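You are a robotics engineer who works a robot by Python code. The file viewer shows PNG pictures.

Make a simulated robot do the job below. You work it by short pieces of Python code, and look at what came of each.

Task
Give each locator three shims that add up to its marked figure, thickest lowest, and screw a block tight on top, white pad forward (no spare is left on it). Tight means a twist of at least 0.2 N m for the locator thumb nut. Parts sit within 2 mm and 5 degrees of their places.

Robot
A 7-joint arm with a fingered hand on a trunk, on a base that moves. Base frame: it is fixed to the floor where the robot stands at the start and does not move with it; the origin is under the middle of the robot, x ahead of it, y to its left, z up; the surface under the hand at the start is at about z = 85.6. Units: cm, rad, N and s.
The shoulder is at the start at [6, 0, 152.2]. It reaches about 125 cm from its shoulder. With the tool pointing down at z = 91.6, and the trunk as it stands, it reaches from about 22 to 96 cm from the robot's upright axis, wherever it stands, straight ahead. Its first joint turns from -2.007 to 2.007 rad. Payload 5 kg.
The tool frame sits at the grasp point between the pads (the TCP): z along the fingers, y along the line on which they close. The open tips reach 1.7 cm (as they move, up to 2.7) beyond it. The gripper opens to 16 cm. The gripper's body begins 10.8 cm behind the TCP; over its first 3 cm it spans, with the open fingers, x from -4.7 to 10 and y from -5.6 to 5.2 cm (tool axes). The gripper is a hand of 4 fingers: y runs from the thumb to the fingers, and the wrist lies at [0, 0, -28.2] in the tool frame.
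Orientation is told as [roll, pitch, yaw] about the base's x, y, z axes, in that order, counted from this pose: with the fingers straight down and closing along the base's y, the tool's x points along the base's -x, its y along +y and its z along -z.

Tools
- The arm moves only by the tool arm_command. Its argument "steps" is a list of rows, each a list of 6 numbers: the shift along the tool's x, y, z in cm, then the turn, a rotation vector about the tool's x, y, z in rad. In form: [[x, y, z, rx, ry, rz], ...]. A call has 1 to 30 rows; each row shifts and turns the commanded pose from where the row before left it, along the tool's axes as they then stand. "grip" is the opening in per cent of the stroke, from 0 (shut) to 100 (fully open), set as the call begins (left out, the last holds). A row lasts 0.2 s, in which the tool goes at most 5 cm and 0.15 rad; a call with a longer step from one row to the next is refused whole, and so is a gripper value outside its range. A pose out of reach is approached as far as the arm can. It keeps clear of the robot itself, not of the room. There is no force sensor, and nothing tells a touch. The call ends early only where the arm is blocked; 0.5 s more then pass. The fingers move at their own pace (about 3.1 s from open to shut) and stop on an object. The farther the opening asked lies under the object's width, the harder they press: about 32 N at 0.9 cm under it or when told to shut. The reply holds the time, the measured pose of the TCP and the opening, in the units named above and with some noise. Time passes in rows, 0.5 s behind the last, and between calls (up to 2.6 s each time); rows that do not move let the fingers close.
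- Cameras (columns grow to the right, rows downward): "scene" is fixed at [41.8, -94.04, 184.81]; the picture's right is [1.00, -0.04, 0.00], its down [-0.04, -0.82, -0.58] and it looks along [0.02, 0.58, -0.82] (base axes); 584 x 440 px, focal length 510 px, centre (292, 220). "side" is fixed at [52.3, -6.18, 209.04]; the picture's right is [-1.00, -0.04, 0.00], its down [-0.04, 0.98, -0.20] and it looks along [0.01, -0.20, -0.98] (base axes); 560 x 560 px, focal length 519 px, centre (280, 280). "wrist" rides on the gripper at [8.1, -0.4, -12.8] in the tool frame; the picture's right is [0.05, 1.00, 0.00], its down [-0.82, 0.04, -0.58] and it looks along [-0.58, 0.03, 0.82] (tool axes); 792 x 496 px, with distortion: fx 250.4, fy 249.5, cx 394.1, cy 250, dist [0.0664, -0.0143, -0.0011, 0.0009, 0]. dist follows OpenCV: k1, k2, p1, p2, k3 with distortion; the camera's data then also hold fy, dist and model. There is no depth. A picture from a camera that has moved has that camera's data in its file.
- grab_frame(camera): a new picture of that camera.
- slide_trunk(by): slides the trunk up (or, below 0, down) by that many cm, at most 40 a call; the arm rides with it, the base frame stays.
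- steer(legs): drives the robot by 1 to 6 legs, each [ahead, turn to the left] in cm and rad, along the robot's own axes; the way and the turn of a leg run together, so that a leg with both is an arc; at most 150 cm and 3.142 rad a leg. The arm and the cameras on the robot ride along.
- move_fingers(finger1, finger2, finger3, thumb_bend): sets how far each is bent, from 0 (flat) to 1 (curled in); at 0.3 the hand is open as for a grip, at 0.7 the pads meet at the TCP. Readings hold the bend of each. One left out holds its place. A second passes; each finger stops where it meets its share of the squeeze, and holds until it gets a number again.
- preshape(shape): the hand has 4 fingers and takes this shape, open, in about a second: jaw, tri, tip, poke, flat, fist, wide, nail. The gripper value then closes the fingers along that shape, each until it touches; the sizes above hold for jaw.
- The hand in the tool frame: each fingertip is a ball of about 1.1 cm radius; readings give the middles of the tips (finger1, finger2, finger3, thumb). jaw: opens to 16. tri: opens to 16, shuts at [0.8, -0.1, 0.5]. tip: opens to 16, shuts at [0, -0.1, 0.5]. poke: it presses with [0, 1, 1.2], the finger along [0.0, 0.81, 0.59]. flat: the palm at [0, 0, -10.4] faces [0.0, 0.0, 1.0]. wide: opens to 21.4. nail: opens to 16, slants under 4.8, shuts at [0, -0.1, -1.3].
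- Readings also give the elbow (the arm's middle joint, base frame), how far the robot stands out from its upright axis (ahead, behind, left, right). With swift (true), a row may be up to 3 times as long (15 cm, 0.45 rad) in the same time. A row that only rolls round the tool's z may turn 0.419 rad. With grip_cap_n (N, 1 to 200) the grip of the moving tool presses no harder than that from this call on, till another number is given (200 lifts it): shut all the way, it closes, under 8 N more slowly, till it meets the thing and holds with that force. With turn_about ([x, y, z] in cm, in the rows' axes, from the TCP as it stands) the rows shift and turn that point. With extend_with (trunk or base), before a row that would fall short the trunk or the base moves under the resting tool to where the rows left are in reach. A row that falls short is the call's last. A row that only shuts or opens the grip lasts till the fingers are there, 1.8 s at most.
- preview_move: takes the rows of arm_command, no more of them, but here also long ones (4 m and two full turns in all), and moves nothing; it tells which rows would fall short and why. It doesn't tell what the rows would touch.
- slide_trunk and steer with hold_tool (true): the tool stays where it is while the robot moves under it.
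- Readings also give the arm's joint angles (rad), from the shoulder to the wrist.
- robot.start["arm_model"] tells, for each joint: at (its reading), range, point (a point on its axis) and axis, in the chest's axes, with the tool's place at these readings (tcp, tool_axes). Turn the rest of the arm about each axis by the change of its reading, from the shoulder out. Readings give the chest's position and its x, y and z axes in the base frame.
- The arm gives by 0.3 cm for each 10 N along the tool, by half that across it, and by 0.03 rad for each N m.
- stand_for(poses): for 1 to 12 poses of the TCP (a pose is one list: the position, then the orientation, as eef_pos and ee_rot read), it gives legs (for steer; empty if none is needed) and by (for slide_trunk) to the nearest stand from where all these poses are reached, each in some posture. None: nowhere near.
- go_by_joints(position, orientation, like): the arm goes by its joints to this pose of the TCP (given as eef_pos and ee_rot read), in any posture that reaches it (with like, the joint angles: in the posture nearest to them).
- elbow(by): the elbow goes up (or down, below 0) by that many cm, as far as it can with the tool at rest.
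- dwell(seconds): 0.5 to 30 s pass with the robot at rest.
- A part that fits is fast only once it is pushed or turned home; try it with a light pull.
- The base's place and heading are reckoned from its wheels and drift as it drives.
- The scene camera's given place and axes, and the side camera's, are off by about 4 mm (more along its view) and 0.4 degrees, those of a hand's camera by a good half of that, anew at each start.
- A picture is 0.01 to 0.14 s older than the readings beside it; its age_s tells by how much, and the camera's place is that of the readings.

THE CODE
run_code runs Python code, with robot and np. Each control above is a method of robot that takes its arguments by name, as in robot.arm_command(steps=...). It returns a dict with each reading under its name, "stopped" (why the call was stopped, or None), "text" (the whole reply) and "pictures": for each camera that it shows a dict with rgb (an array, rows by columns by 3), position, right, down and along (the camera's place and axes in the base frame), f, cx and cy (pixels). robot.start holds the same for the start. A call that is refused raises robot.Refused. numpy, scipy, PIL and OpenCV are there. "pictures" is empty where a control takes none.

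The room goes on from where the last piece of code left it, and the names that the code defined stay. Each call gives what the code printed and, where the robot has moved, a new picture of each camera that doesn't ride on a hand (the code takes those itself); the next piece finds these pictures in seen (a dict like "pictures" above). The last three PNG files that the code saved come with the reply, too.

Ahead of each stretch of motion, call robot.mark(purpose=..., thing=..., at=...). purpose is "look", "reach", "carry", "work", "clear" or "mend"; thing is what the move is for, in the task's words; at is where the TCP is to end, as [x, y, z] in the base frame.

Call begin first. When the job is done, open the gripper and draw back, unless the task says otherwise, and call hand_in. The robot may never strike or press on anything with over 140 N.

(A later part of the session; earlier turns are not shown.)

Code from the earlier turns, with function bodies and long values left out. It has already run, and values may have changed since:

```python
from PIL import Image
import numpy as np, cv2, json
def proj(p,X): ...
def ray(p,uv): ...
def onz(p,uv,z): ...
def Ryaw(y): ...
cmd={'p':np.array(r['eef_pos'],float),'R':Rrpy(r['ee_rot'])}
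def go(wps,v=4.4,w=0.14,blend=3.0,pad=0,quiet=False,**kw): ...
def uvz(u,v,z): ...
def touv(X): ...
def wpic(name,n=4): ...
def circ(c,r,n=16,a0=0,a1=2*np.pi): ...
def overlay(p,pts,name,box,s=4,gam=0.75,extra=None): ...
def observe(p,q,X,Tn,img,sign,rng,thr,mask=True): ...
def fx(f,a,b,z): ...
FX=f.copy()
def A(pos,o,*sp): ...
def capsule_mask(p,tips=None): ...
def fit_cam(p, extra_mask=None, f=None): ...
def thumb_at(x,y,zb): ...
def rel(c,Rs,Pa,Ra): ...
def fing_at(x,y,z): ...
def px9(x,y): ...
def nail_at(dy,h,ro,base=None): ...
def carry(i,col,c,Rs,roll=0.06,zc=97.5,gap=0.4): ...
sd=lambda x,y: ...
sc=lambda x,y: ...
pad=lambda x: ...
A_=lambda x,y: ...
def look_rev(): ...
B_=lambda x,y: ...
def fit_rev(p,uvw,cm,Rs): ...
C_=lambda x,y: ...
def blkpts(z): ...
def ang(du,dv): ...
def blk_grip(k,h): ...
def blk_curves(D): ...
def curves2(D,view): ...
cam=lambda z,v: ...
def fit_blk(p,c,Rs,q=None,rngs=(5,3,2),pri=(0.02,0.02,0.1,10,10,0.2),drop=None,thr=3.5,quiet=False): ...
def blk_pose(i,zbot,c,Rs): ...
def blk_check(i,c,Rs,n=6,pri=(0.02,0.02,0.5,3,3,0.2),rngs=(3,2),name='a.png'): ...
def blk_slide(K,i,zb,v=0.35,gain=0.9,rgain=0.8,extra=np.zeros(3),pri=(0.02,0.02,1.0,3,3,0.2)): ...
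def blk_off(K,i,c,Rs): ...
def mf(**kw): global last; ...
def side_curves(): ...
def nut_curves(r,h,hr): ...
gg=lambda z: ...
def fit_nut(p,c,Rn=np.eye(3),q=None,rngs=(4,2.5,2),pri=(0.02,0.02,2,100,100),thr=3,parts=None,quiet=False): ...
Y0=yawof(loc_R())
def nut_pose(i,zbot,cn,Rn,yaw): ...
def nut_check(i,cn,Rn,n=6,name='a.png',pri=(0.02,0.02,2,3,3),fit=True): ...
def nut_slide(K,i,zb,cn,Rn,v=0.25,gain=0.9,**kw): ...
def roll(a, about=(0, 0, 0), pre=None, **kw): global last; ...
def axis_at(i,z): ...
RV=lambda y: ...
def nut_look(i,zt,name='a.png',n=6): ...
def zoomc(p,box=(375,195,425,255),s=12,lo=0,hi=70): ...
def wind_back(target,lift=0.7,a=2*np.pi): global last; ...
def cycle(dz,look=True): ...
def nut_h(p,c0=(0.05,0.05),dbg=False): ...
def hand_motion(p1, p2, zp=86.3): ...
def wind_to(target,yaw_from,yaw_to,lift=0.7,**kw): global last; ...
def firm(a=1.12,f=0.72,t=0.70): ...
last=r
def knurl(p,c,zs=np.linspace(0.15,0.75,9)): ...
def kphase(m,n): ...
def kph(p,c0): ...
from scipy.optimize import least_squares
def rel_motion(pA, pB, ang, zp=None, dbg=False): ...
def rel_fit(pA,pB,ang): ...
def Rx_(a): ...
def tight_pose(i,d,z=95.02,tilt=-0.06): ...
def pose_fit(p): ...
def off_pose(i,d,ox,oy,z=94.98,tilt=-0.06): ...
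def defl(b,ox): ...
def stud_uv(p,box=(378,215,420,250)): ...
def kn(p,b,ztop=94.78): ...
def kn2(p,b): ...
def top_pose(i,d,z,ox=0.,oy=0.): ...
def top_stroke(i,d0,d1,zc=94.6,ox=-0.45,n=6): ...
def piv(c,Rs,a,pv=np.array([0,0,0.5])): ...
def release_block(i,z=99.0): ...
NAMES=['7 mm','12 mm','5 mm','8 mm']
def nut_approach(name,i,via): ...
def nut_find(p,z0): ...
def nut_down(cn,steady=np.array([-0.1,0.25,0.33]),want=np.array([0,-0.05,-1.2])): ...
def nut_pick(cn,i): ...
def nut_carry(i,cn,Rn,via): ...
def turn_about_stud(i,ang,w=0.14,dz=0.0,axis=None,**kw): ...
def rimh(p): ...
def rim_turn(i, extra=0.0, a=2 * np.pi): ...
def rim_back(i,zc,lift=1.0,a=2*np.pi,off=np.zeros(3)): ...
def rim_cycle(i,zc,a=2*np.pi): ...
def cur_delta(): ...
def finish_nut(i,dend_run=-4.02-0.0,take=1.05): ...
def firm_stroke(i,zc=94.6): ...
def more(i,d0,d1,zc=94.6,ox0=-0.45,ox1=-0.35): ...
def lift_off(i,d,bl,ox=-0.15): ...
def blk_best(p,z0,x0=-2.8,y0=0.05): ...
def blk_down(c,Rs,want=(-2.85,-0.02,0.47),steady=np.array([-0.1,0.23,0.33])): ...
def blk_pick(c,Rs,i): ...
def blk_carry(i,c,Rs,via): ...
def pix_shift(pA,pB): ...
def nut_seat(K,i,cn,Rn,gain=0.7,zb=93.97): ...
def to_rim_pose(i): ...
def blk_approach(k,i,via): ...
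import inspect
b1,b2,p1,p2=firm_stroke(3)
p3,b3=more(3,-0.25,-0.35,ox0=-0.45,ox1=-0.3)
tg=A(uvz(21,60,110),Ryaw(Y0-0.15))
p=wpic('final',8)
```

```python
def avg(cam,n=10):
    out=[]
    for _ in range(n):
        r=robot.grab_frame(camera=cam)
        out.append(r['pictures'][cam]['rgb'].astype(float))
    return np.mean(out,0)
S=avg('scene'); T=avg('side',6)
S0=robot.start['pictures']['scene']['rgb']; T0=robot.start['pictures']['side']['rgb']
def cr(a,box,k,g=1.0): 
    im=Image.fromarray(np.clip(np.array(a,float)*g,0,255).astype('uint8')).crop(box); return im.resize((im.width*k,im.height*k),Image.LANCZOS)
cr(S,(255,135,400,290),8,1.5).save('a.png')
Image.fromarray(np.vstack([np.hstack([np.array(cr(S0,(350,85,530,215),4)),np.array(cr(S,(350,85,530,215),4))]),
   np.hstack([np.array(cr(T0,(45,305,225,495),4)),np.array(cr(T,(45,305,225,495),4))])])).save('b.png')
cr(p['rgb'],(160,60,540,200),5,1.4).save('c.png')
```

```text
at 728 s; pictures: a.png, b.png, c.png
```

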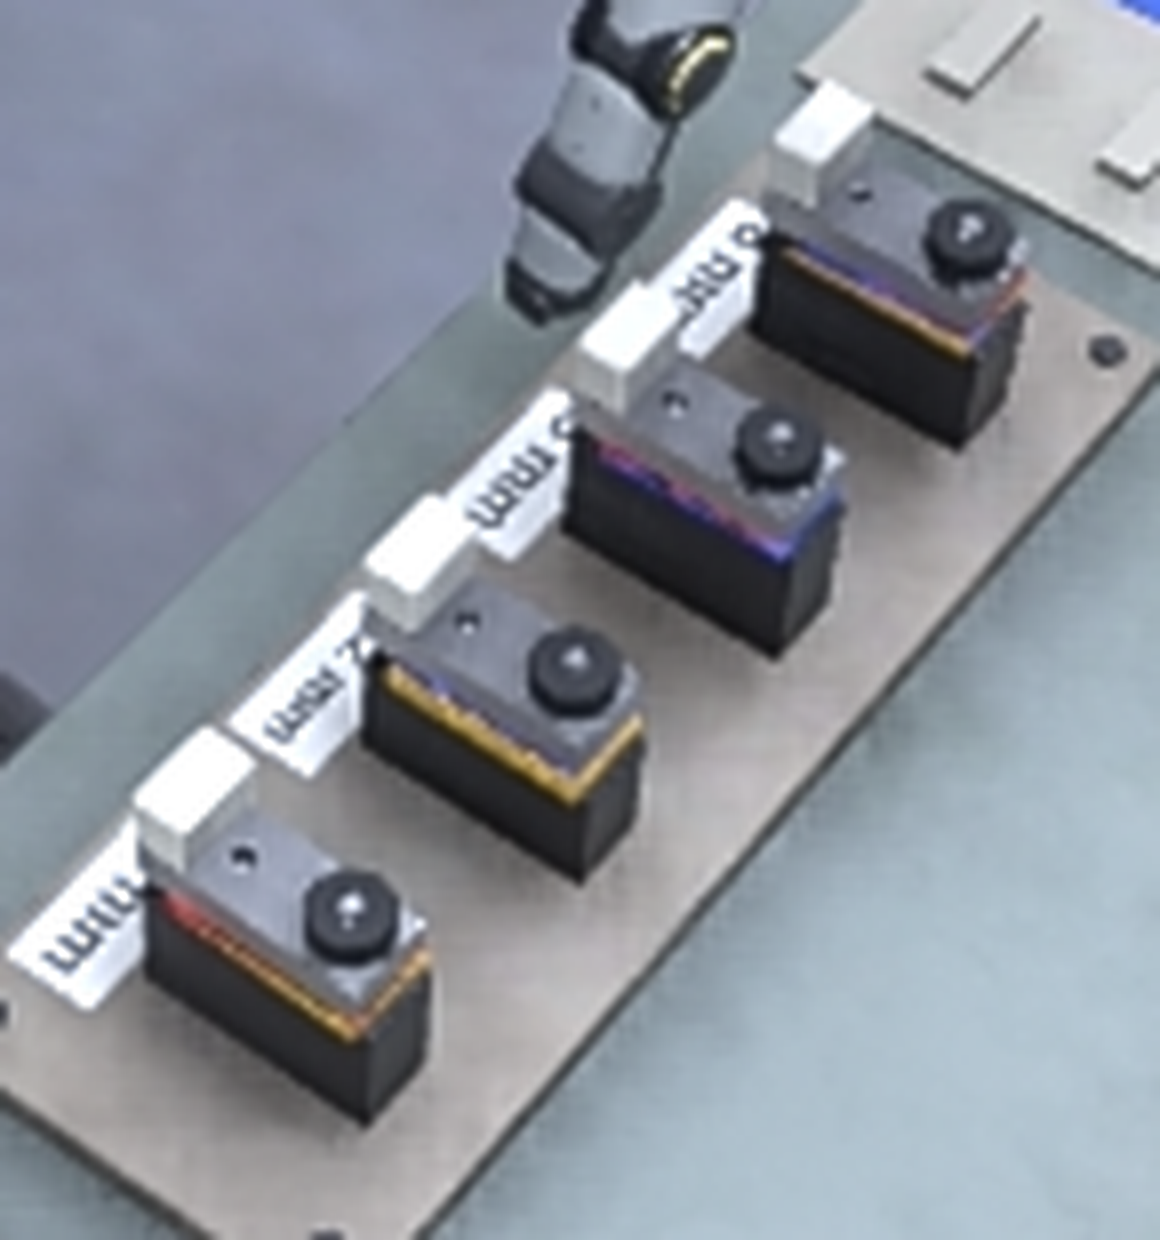

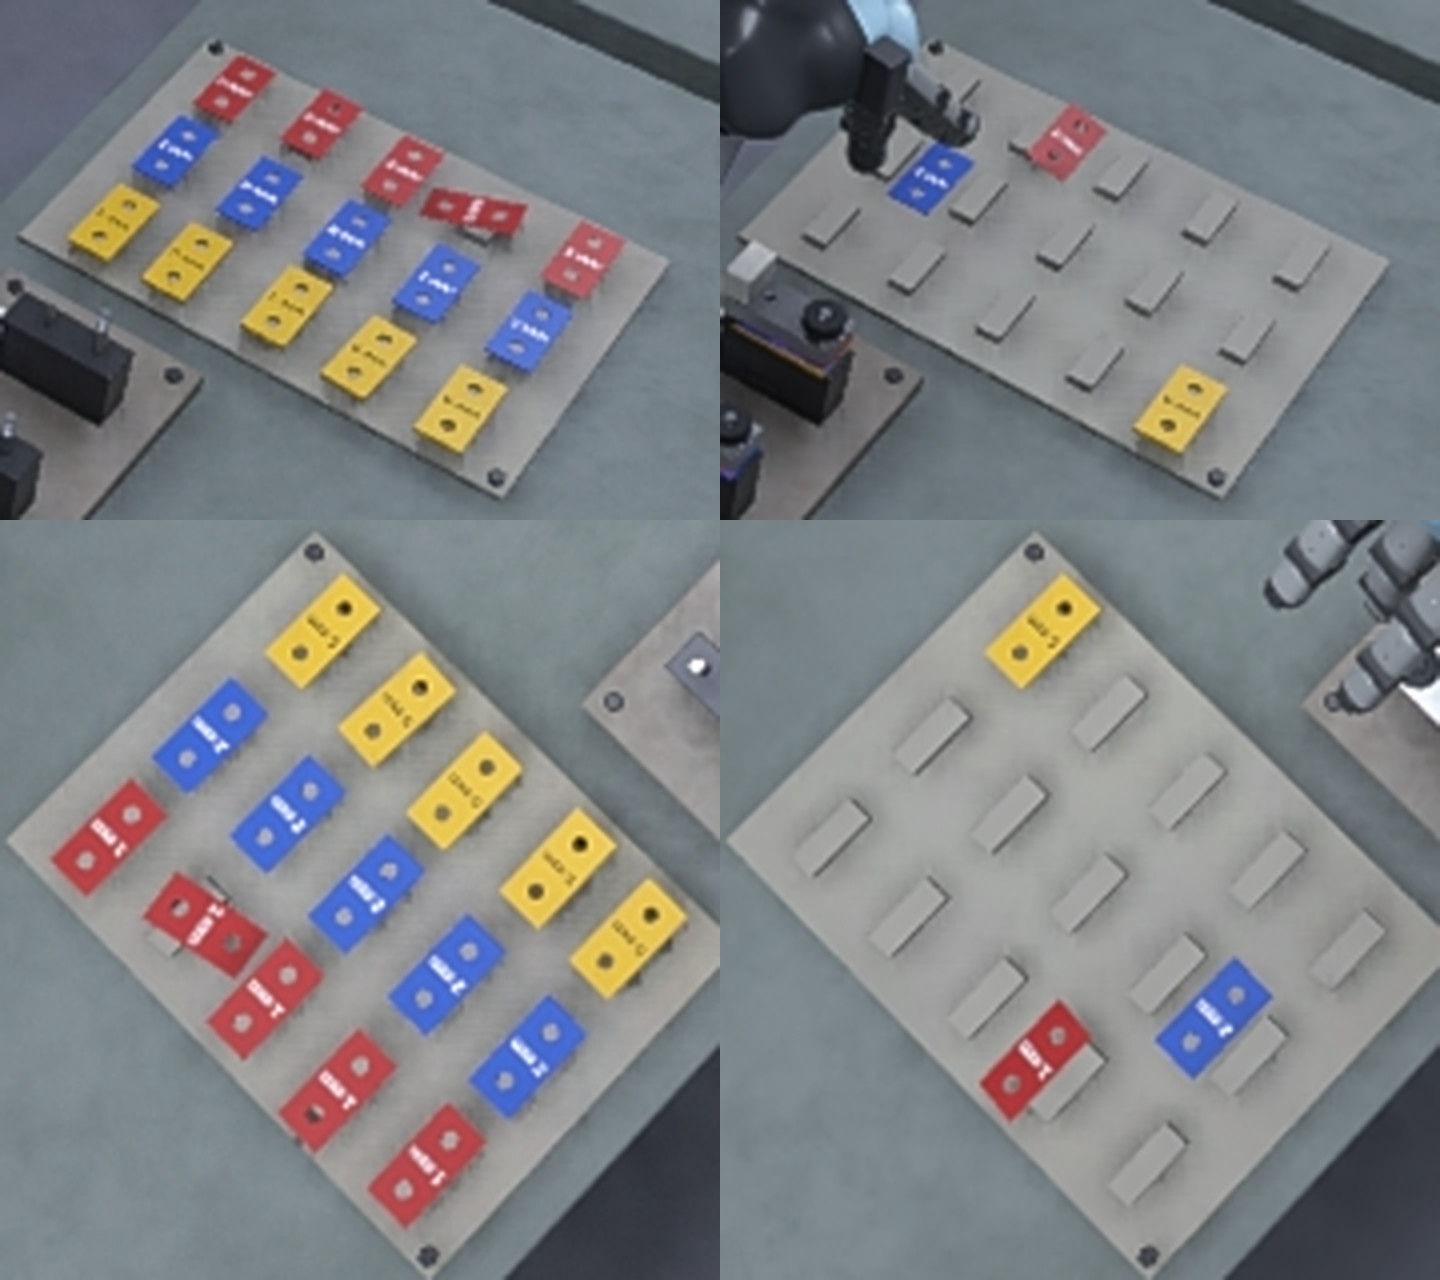

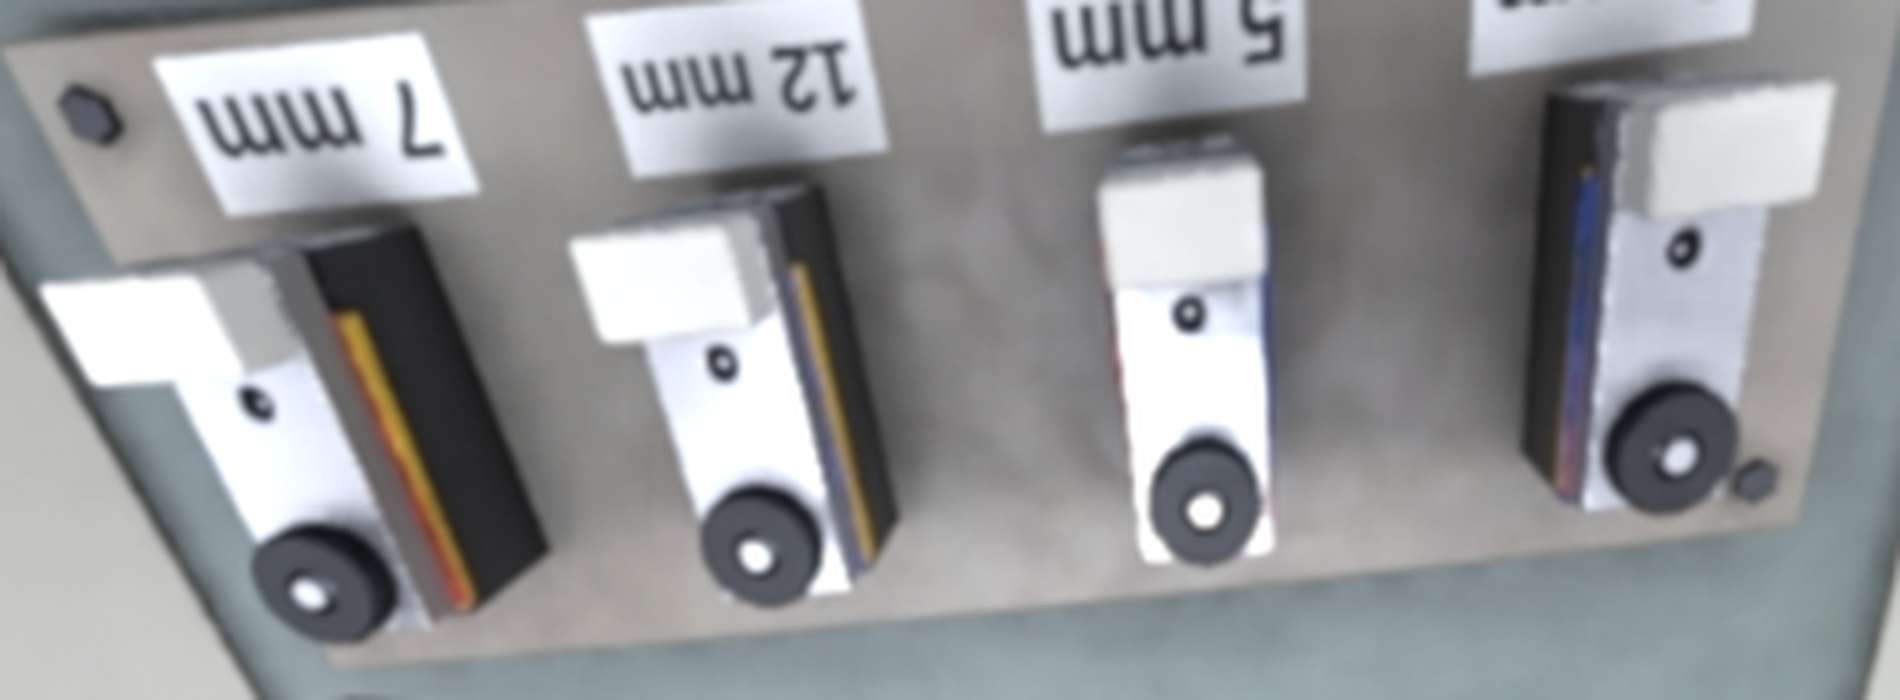

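```python
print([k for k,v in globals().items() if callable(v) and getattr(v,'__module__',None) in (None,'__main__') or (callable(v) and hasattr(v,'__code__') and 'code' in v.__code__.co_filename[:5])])
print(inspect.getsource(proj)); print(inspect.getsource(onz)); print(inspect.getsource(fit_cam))
cr(p['rgb'],(630,30,792,140),9,1.2).save('a.png')
cr(S,(385,100,455,145),16).save('b.png')
cr(T,(100,405,195,465),12).save('c.png')
```

```text
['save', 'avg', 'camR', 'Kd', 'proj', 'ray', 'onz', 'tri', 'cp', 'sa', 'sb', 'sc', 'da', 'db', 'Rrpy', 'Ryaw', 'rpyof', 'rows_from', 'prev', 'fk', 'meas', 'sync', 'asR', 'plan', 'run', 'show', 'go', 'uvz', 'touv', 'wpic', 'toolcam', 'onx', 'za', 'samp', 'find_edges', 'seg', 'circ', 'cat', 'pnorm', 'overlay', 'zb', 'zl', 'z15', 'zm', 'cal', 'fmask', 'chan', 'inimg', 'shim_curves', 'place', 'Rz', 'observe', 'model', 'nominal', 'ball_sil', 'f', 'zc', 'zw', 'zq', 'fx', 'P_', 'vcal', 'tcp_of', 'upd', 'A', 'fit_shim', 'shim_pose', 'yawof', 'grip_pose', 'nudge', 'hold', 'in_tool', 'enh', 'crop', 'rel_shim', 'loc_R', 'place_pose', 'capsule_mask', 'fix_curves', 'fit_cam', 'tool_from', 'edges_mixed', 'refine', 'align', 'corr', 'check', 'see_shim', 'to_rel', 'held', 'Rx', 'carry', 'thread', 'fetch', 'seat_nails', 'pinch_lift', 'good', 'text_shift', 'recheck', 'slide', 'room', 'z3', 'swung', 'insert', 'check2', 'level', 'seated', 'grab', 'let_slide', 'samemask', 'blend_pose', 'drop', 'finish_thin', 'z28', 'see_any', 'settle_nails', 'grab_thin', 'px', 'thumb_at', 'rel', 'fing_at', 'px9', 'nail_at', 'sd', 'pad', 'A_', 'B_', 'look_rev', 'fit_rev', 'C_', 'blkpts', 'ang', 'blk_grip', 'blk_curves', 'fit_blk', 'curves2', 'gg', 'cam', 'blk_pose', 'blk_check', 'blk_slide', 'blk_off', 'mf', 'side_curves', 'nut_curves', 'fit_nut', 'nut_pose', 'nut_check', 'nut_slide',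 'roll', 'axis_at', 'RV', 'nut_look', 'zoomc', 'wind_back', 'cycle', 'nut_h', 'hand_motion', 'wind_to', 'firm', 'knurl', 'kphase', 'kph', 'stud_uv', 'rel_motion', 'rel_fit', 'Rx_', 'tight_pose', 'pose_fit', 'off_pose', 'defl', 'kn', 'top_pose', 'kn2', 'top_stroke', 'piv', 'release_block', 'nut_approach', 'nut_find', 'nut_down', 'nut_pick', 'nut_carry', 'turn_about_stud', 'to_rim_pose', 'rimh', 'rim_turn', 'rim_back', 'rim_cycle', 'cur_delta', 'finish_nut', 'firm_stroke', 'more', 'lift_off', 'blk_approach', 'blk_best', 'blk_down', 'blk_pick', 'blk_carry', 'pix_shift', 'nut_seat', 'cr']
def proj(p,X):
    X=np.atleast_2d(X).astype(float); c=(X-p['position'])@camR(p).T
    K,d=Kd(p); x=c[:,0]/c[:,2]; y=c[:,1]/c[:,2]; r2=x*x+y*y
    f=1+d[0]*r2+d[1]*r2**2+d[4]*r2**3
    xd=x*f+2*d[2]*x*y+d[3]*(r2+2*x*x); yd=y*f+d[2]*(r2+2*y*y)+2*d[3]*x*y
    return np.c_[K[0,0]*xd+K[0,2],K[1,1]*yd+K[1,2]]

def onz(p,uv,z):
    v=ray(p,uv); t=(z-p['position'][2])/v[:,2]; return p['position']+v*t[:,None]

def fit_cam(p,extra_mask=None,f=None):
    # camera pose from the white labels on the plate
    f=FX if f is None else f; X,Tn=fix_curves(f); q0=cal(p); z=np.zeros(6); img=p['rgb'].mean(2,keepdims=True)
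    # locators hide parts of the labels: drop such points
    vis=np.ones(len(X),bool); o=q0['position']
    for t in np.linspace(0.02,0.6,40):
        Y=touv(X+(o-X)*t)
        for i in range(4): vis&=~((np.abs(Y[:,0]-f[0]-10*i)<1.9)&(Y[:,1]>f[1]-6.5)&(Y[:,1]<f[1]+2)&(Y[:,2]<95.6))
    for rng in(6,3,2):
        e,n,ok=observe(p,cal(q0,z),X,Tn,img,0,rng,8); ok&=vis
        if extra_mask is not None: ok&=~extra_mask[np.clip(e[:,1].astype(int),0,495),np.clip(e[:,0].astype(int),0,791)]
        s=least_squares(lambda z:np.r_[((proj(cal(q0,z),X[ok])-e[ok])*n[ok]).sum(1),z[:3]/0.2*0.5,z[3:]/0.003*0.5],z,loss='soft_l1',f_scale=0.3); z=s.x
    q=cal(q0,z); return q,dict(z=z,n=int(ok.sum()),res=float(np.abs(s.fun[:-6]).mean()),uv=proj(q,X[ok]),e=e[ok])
at 728 s; pictures: a.png, b.png, c.png
```

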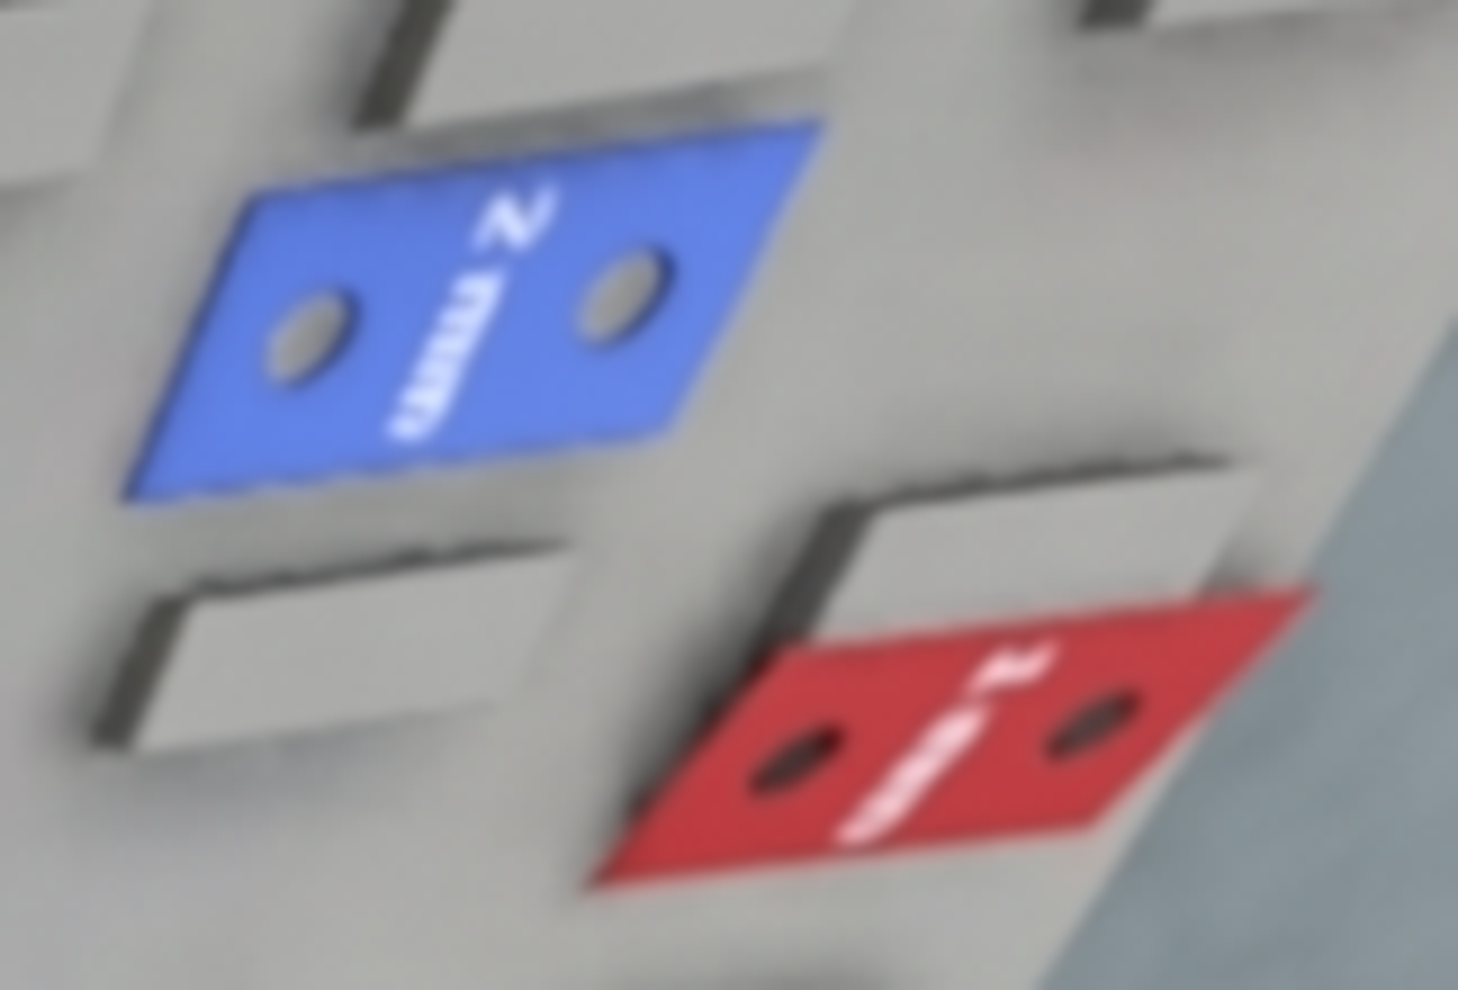

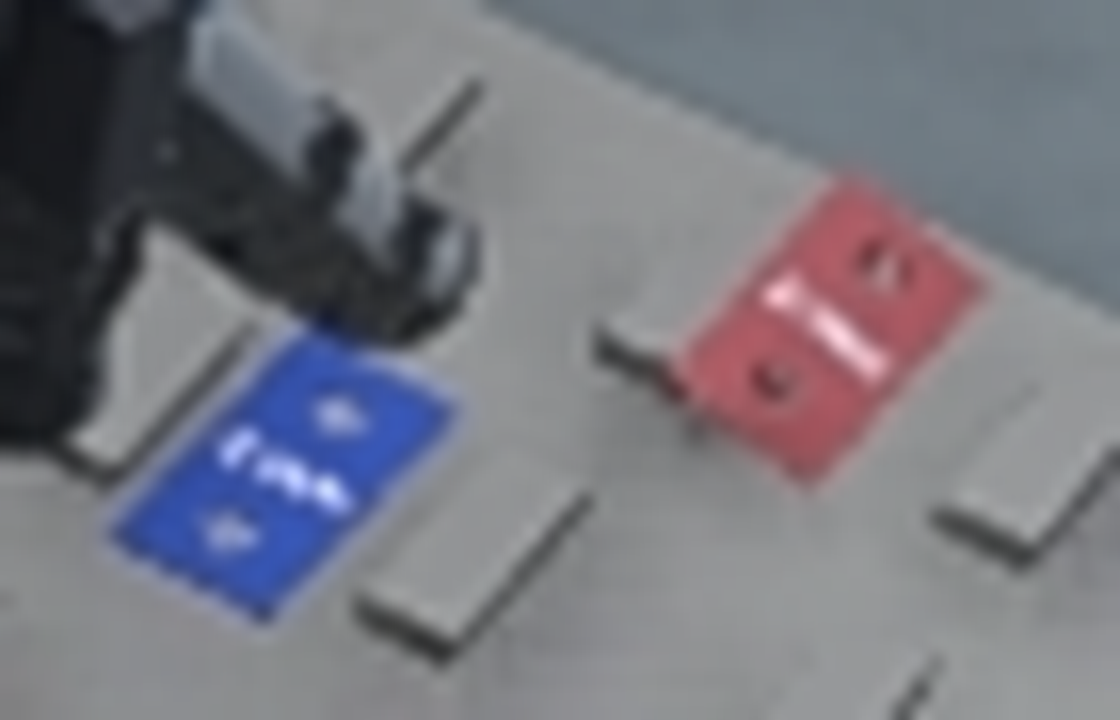

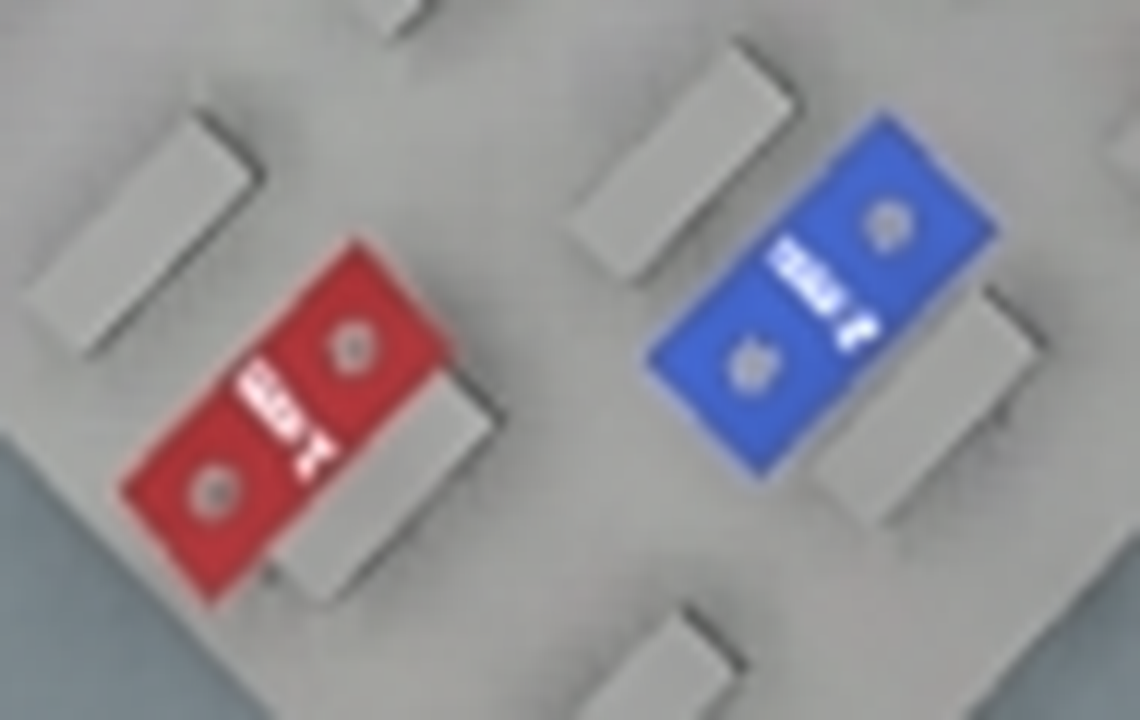

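```python
capsule_mask(p); qw,_=fit_cam(p)
cs=robot.start['pictures']['scene']; ct=robot.start['pictures']['side']
def tri3(obs):
    M=np.zeros((3,3)); b=np.zeros(3)
    for c,uv in obs:
        v=ray(c,np.array([uv],float))[0]; v=v/np.linalg.norm(v); P=np.eye(3)-np.outer(v,v); M+=P; b+=P@np.array(c['position'])
    return np.linalg.solve(M,b)
W=lambda x:np.array(x)/9+(630,30); Sd=lambda x:np.array(x)/12+(100,405); Sc=lambda x:np.array(x)/16+(385,100)
red=[((778,648),(458,352),(672,375)),((1322,588),(212,608),(850,170)),((1092,828),(118,490),(990,285)),((585,890),(358,235),(812,490))]
blu=[((252,195),(1000,228),(108,535)),((826,117),(762,482),(305,322)),((670,432),(643,358),(460,405)),((122,503),(885,108),(262,622))]
for nm,C in(('red',red),('blue',blu)):
    X=np.array([touv(tri3([(qw,W(a)),(ct,Sd(b)),(cs,Sc(c))])) for a,b,c in C])
    L=(X[1]-X[0]+X[2]-X[3])/2; Wd=(X[3]-X[0]+X[2]-X[1])/2
    print(nm,X.round(2).tolist(),'centre',X.mean(0).round(2),'len',np.linalg.norm(L).round(2),'wid',np.linalg.norm(Wd).round(2),'tilt deg',np.degrees(np.arcsin(Wd[2]/np.linalg.norm(Wd))).round(1),'yaw',np.degrees(np.arctan2(L[1],L[0])).round(1))
# start places from the side picture
for nm,px_ in (('r2',(338/4+45,(1092-520)/4+305)),('b2',(447/4+45,(975-520)/4+305)),('b1',(527/4+45,(1058-520)/4+305))):
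    print(nm,touv(onz(ct,np.array([px_]),86.5)[0]).round(2))
for nm,px_ in (('red now',Sd((286,421))),('blue now',Sd((822,294)))):
    print(nm,touv(onz(ct,np.array([px_]),86.0)[0]).round(2))
```

```text
red [[58.68, 59.83, 86.8], [64.94, 59.85, 86.93], [64.94, 62.83, 86.02], [58.62, 62.83, 86.03]] centre [61.8  61.33 86.45] len 6.29 wid 3.1 tilt deg -15.7 yaw 0.1
blue [[50.3, 53.99, 86.0], [56.6, 54.03, 86.13], [56.49, 57.2, 86.21], [50.18, 57.12, 86.05]] centre [53.39 55.59 86.1 ] len 6.3 wid 3.15 tilt deg 1.2 yaw 0.5
r2 [62.48 59.38 86.5 ]
b2 [53.81 59.44 86.5 ]
b1 [53.91 52.85 86.5 ]
red now [62.3  61.63 86.  ]
blue now [53.74 55.83 86.  ]
at 728 s; pictures: none, as the robot has not moved
```

```python
Image.fromarray(np.hstack([np.array(S0),np.clip(S,0,255).astype('uint8')])).save('a.png')
img=p['rgb'].mean(2,keepdims=True); UV=[]
for i in range(4):
    c=fx(FX,10*i,0,94.97)
    z=np.zeros(2)
    g1=lambda z:circ((c[0]+z[0],c[1]+z[1],94.97),0.31,16)
    for rng in(2.5,1.5,1.5):
        e,n,ok=observe(p,qw,*g1(z),img,0,rng,3,mask=False); z=least_squares(lambda z:((proj(qw,g1(z)[0])-e)*n).sum(1)[ok],z,loss='soft_l1',f_scale=0.2).x
    UV.append(proj(qw,g1(z)[0])); UV.append(proj(qw,circ((c[0]+z[0],c[1]+z[1],94.78),1.205,28)[0]))
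    print(NAMES[i],z.round(2))
overlay(p,np.vstack(UV),'b.png',(200,125,520,200),6)
```

```text
7 mm [-0.03 -0.  ]
12 mm [-0.01  0.01]
5 mm [-0.02  0.01]
8 mm [-0.02  0.01]
at 728 s; pictures: a.png, b.png
```

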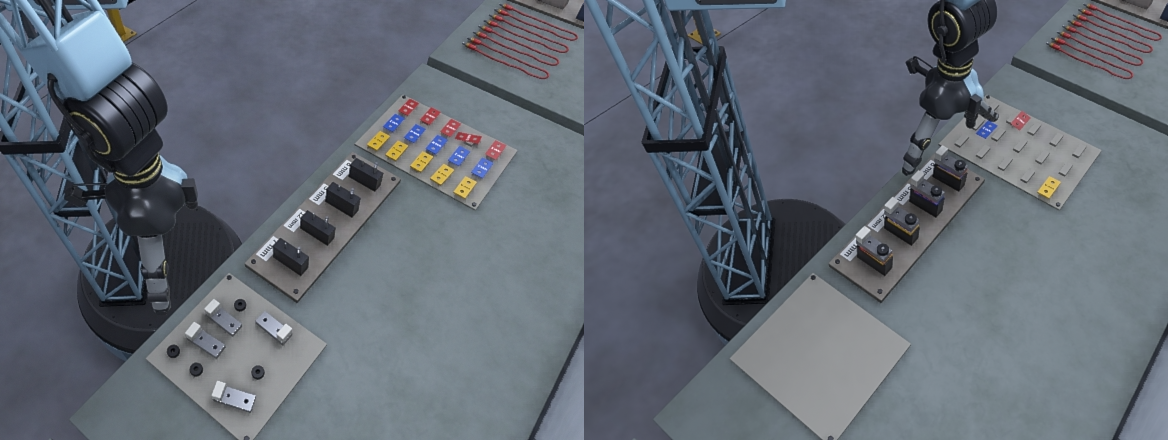

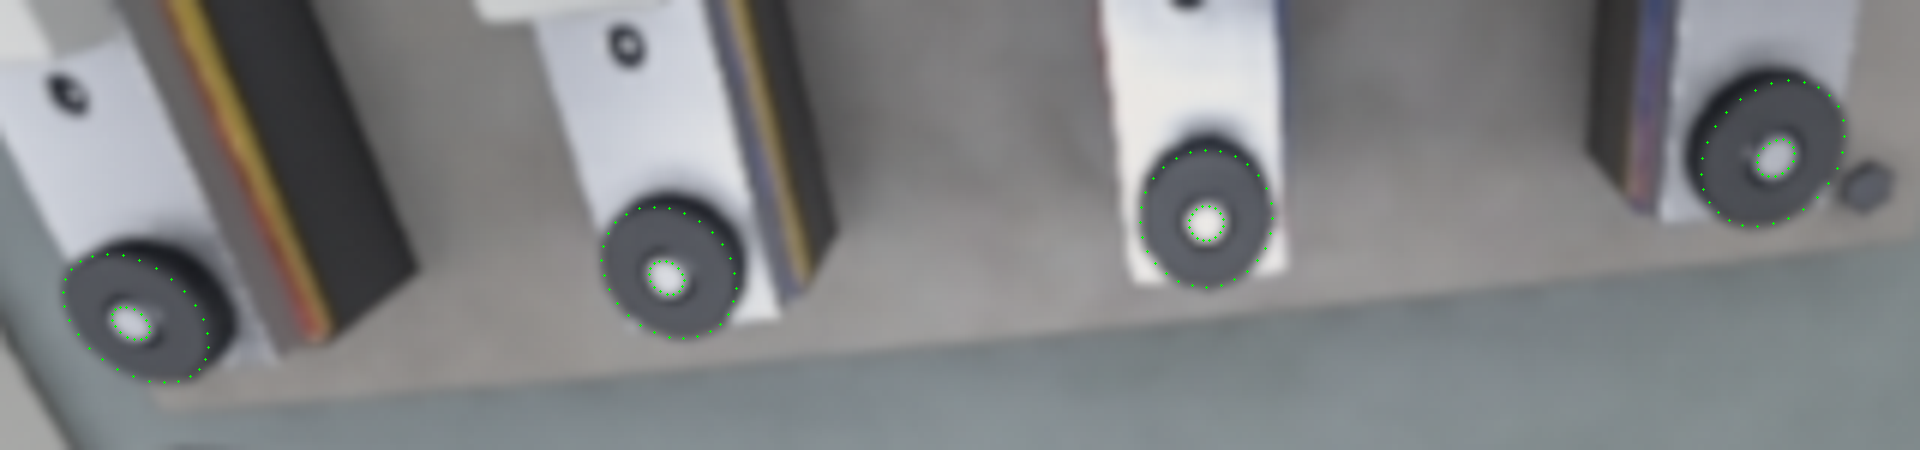

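Request:
hand_in()

```text
Handed in.
```

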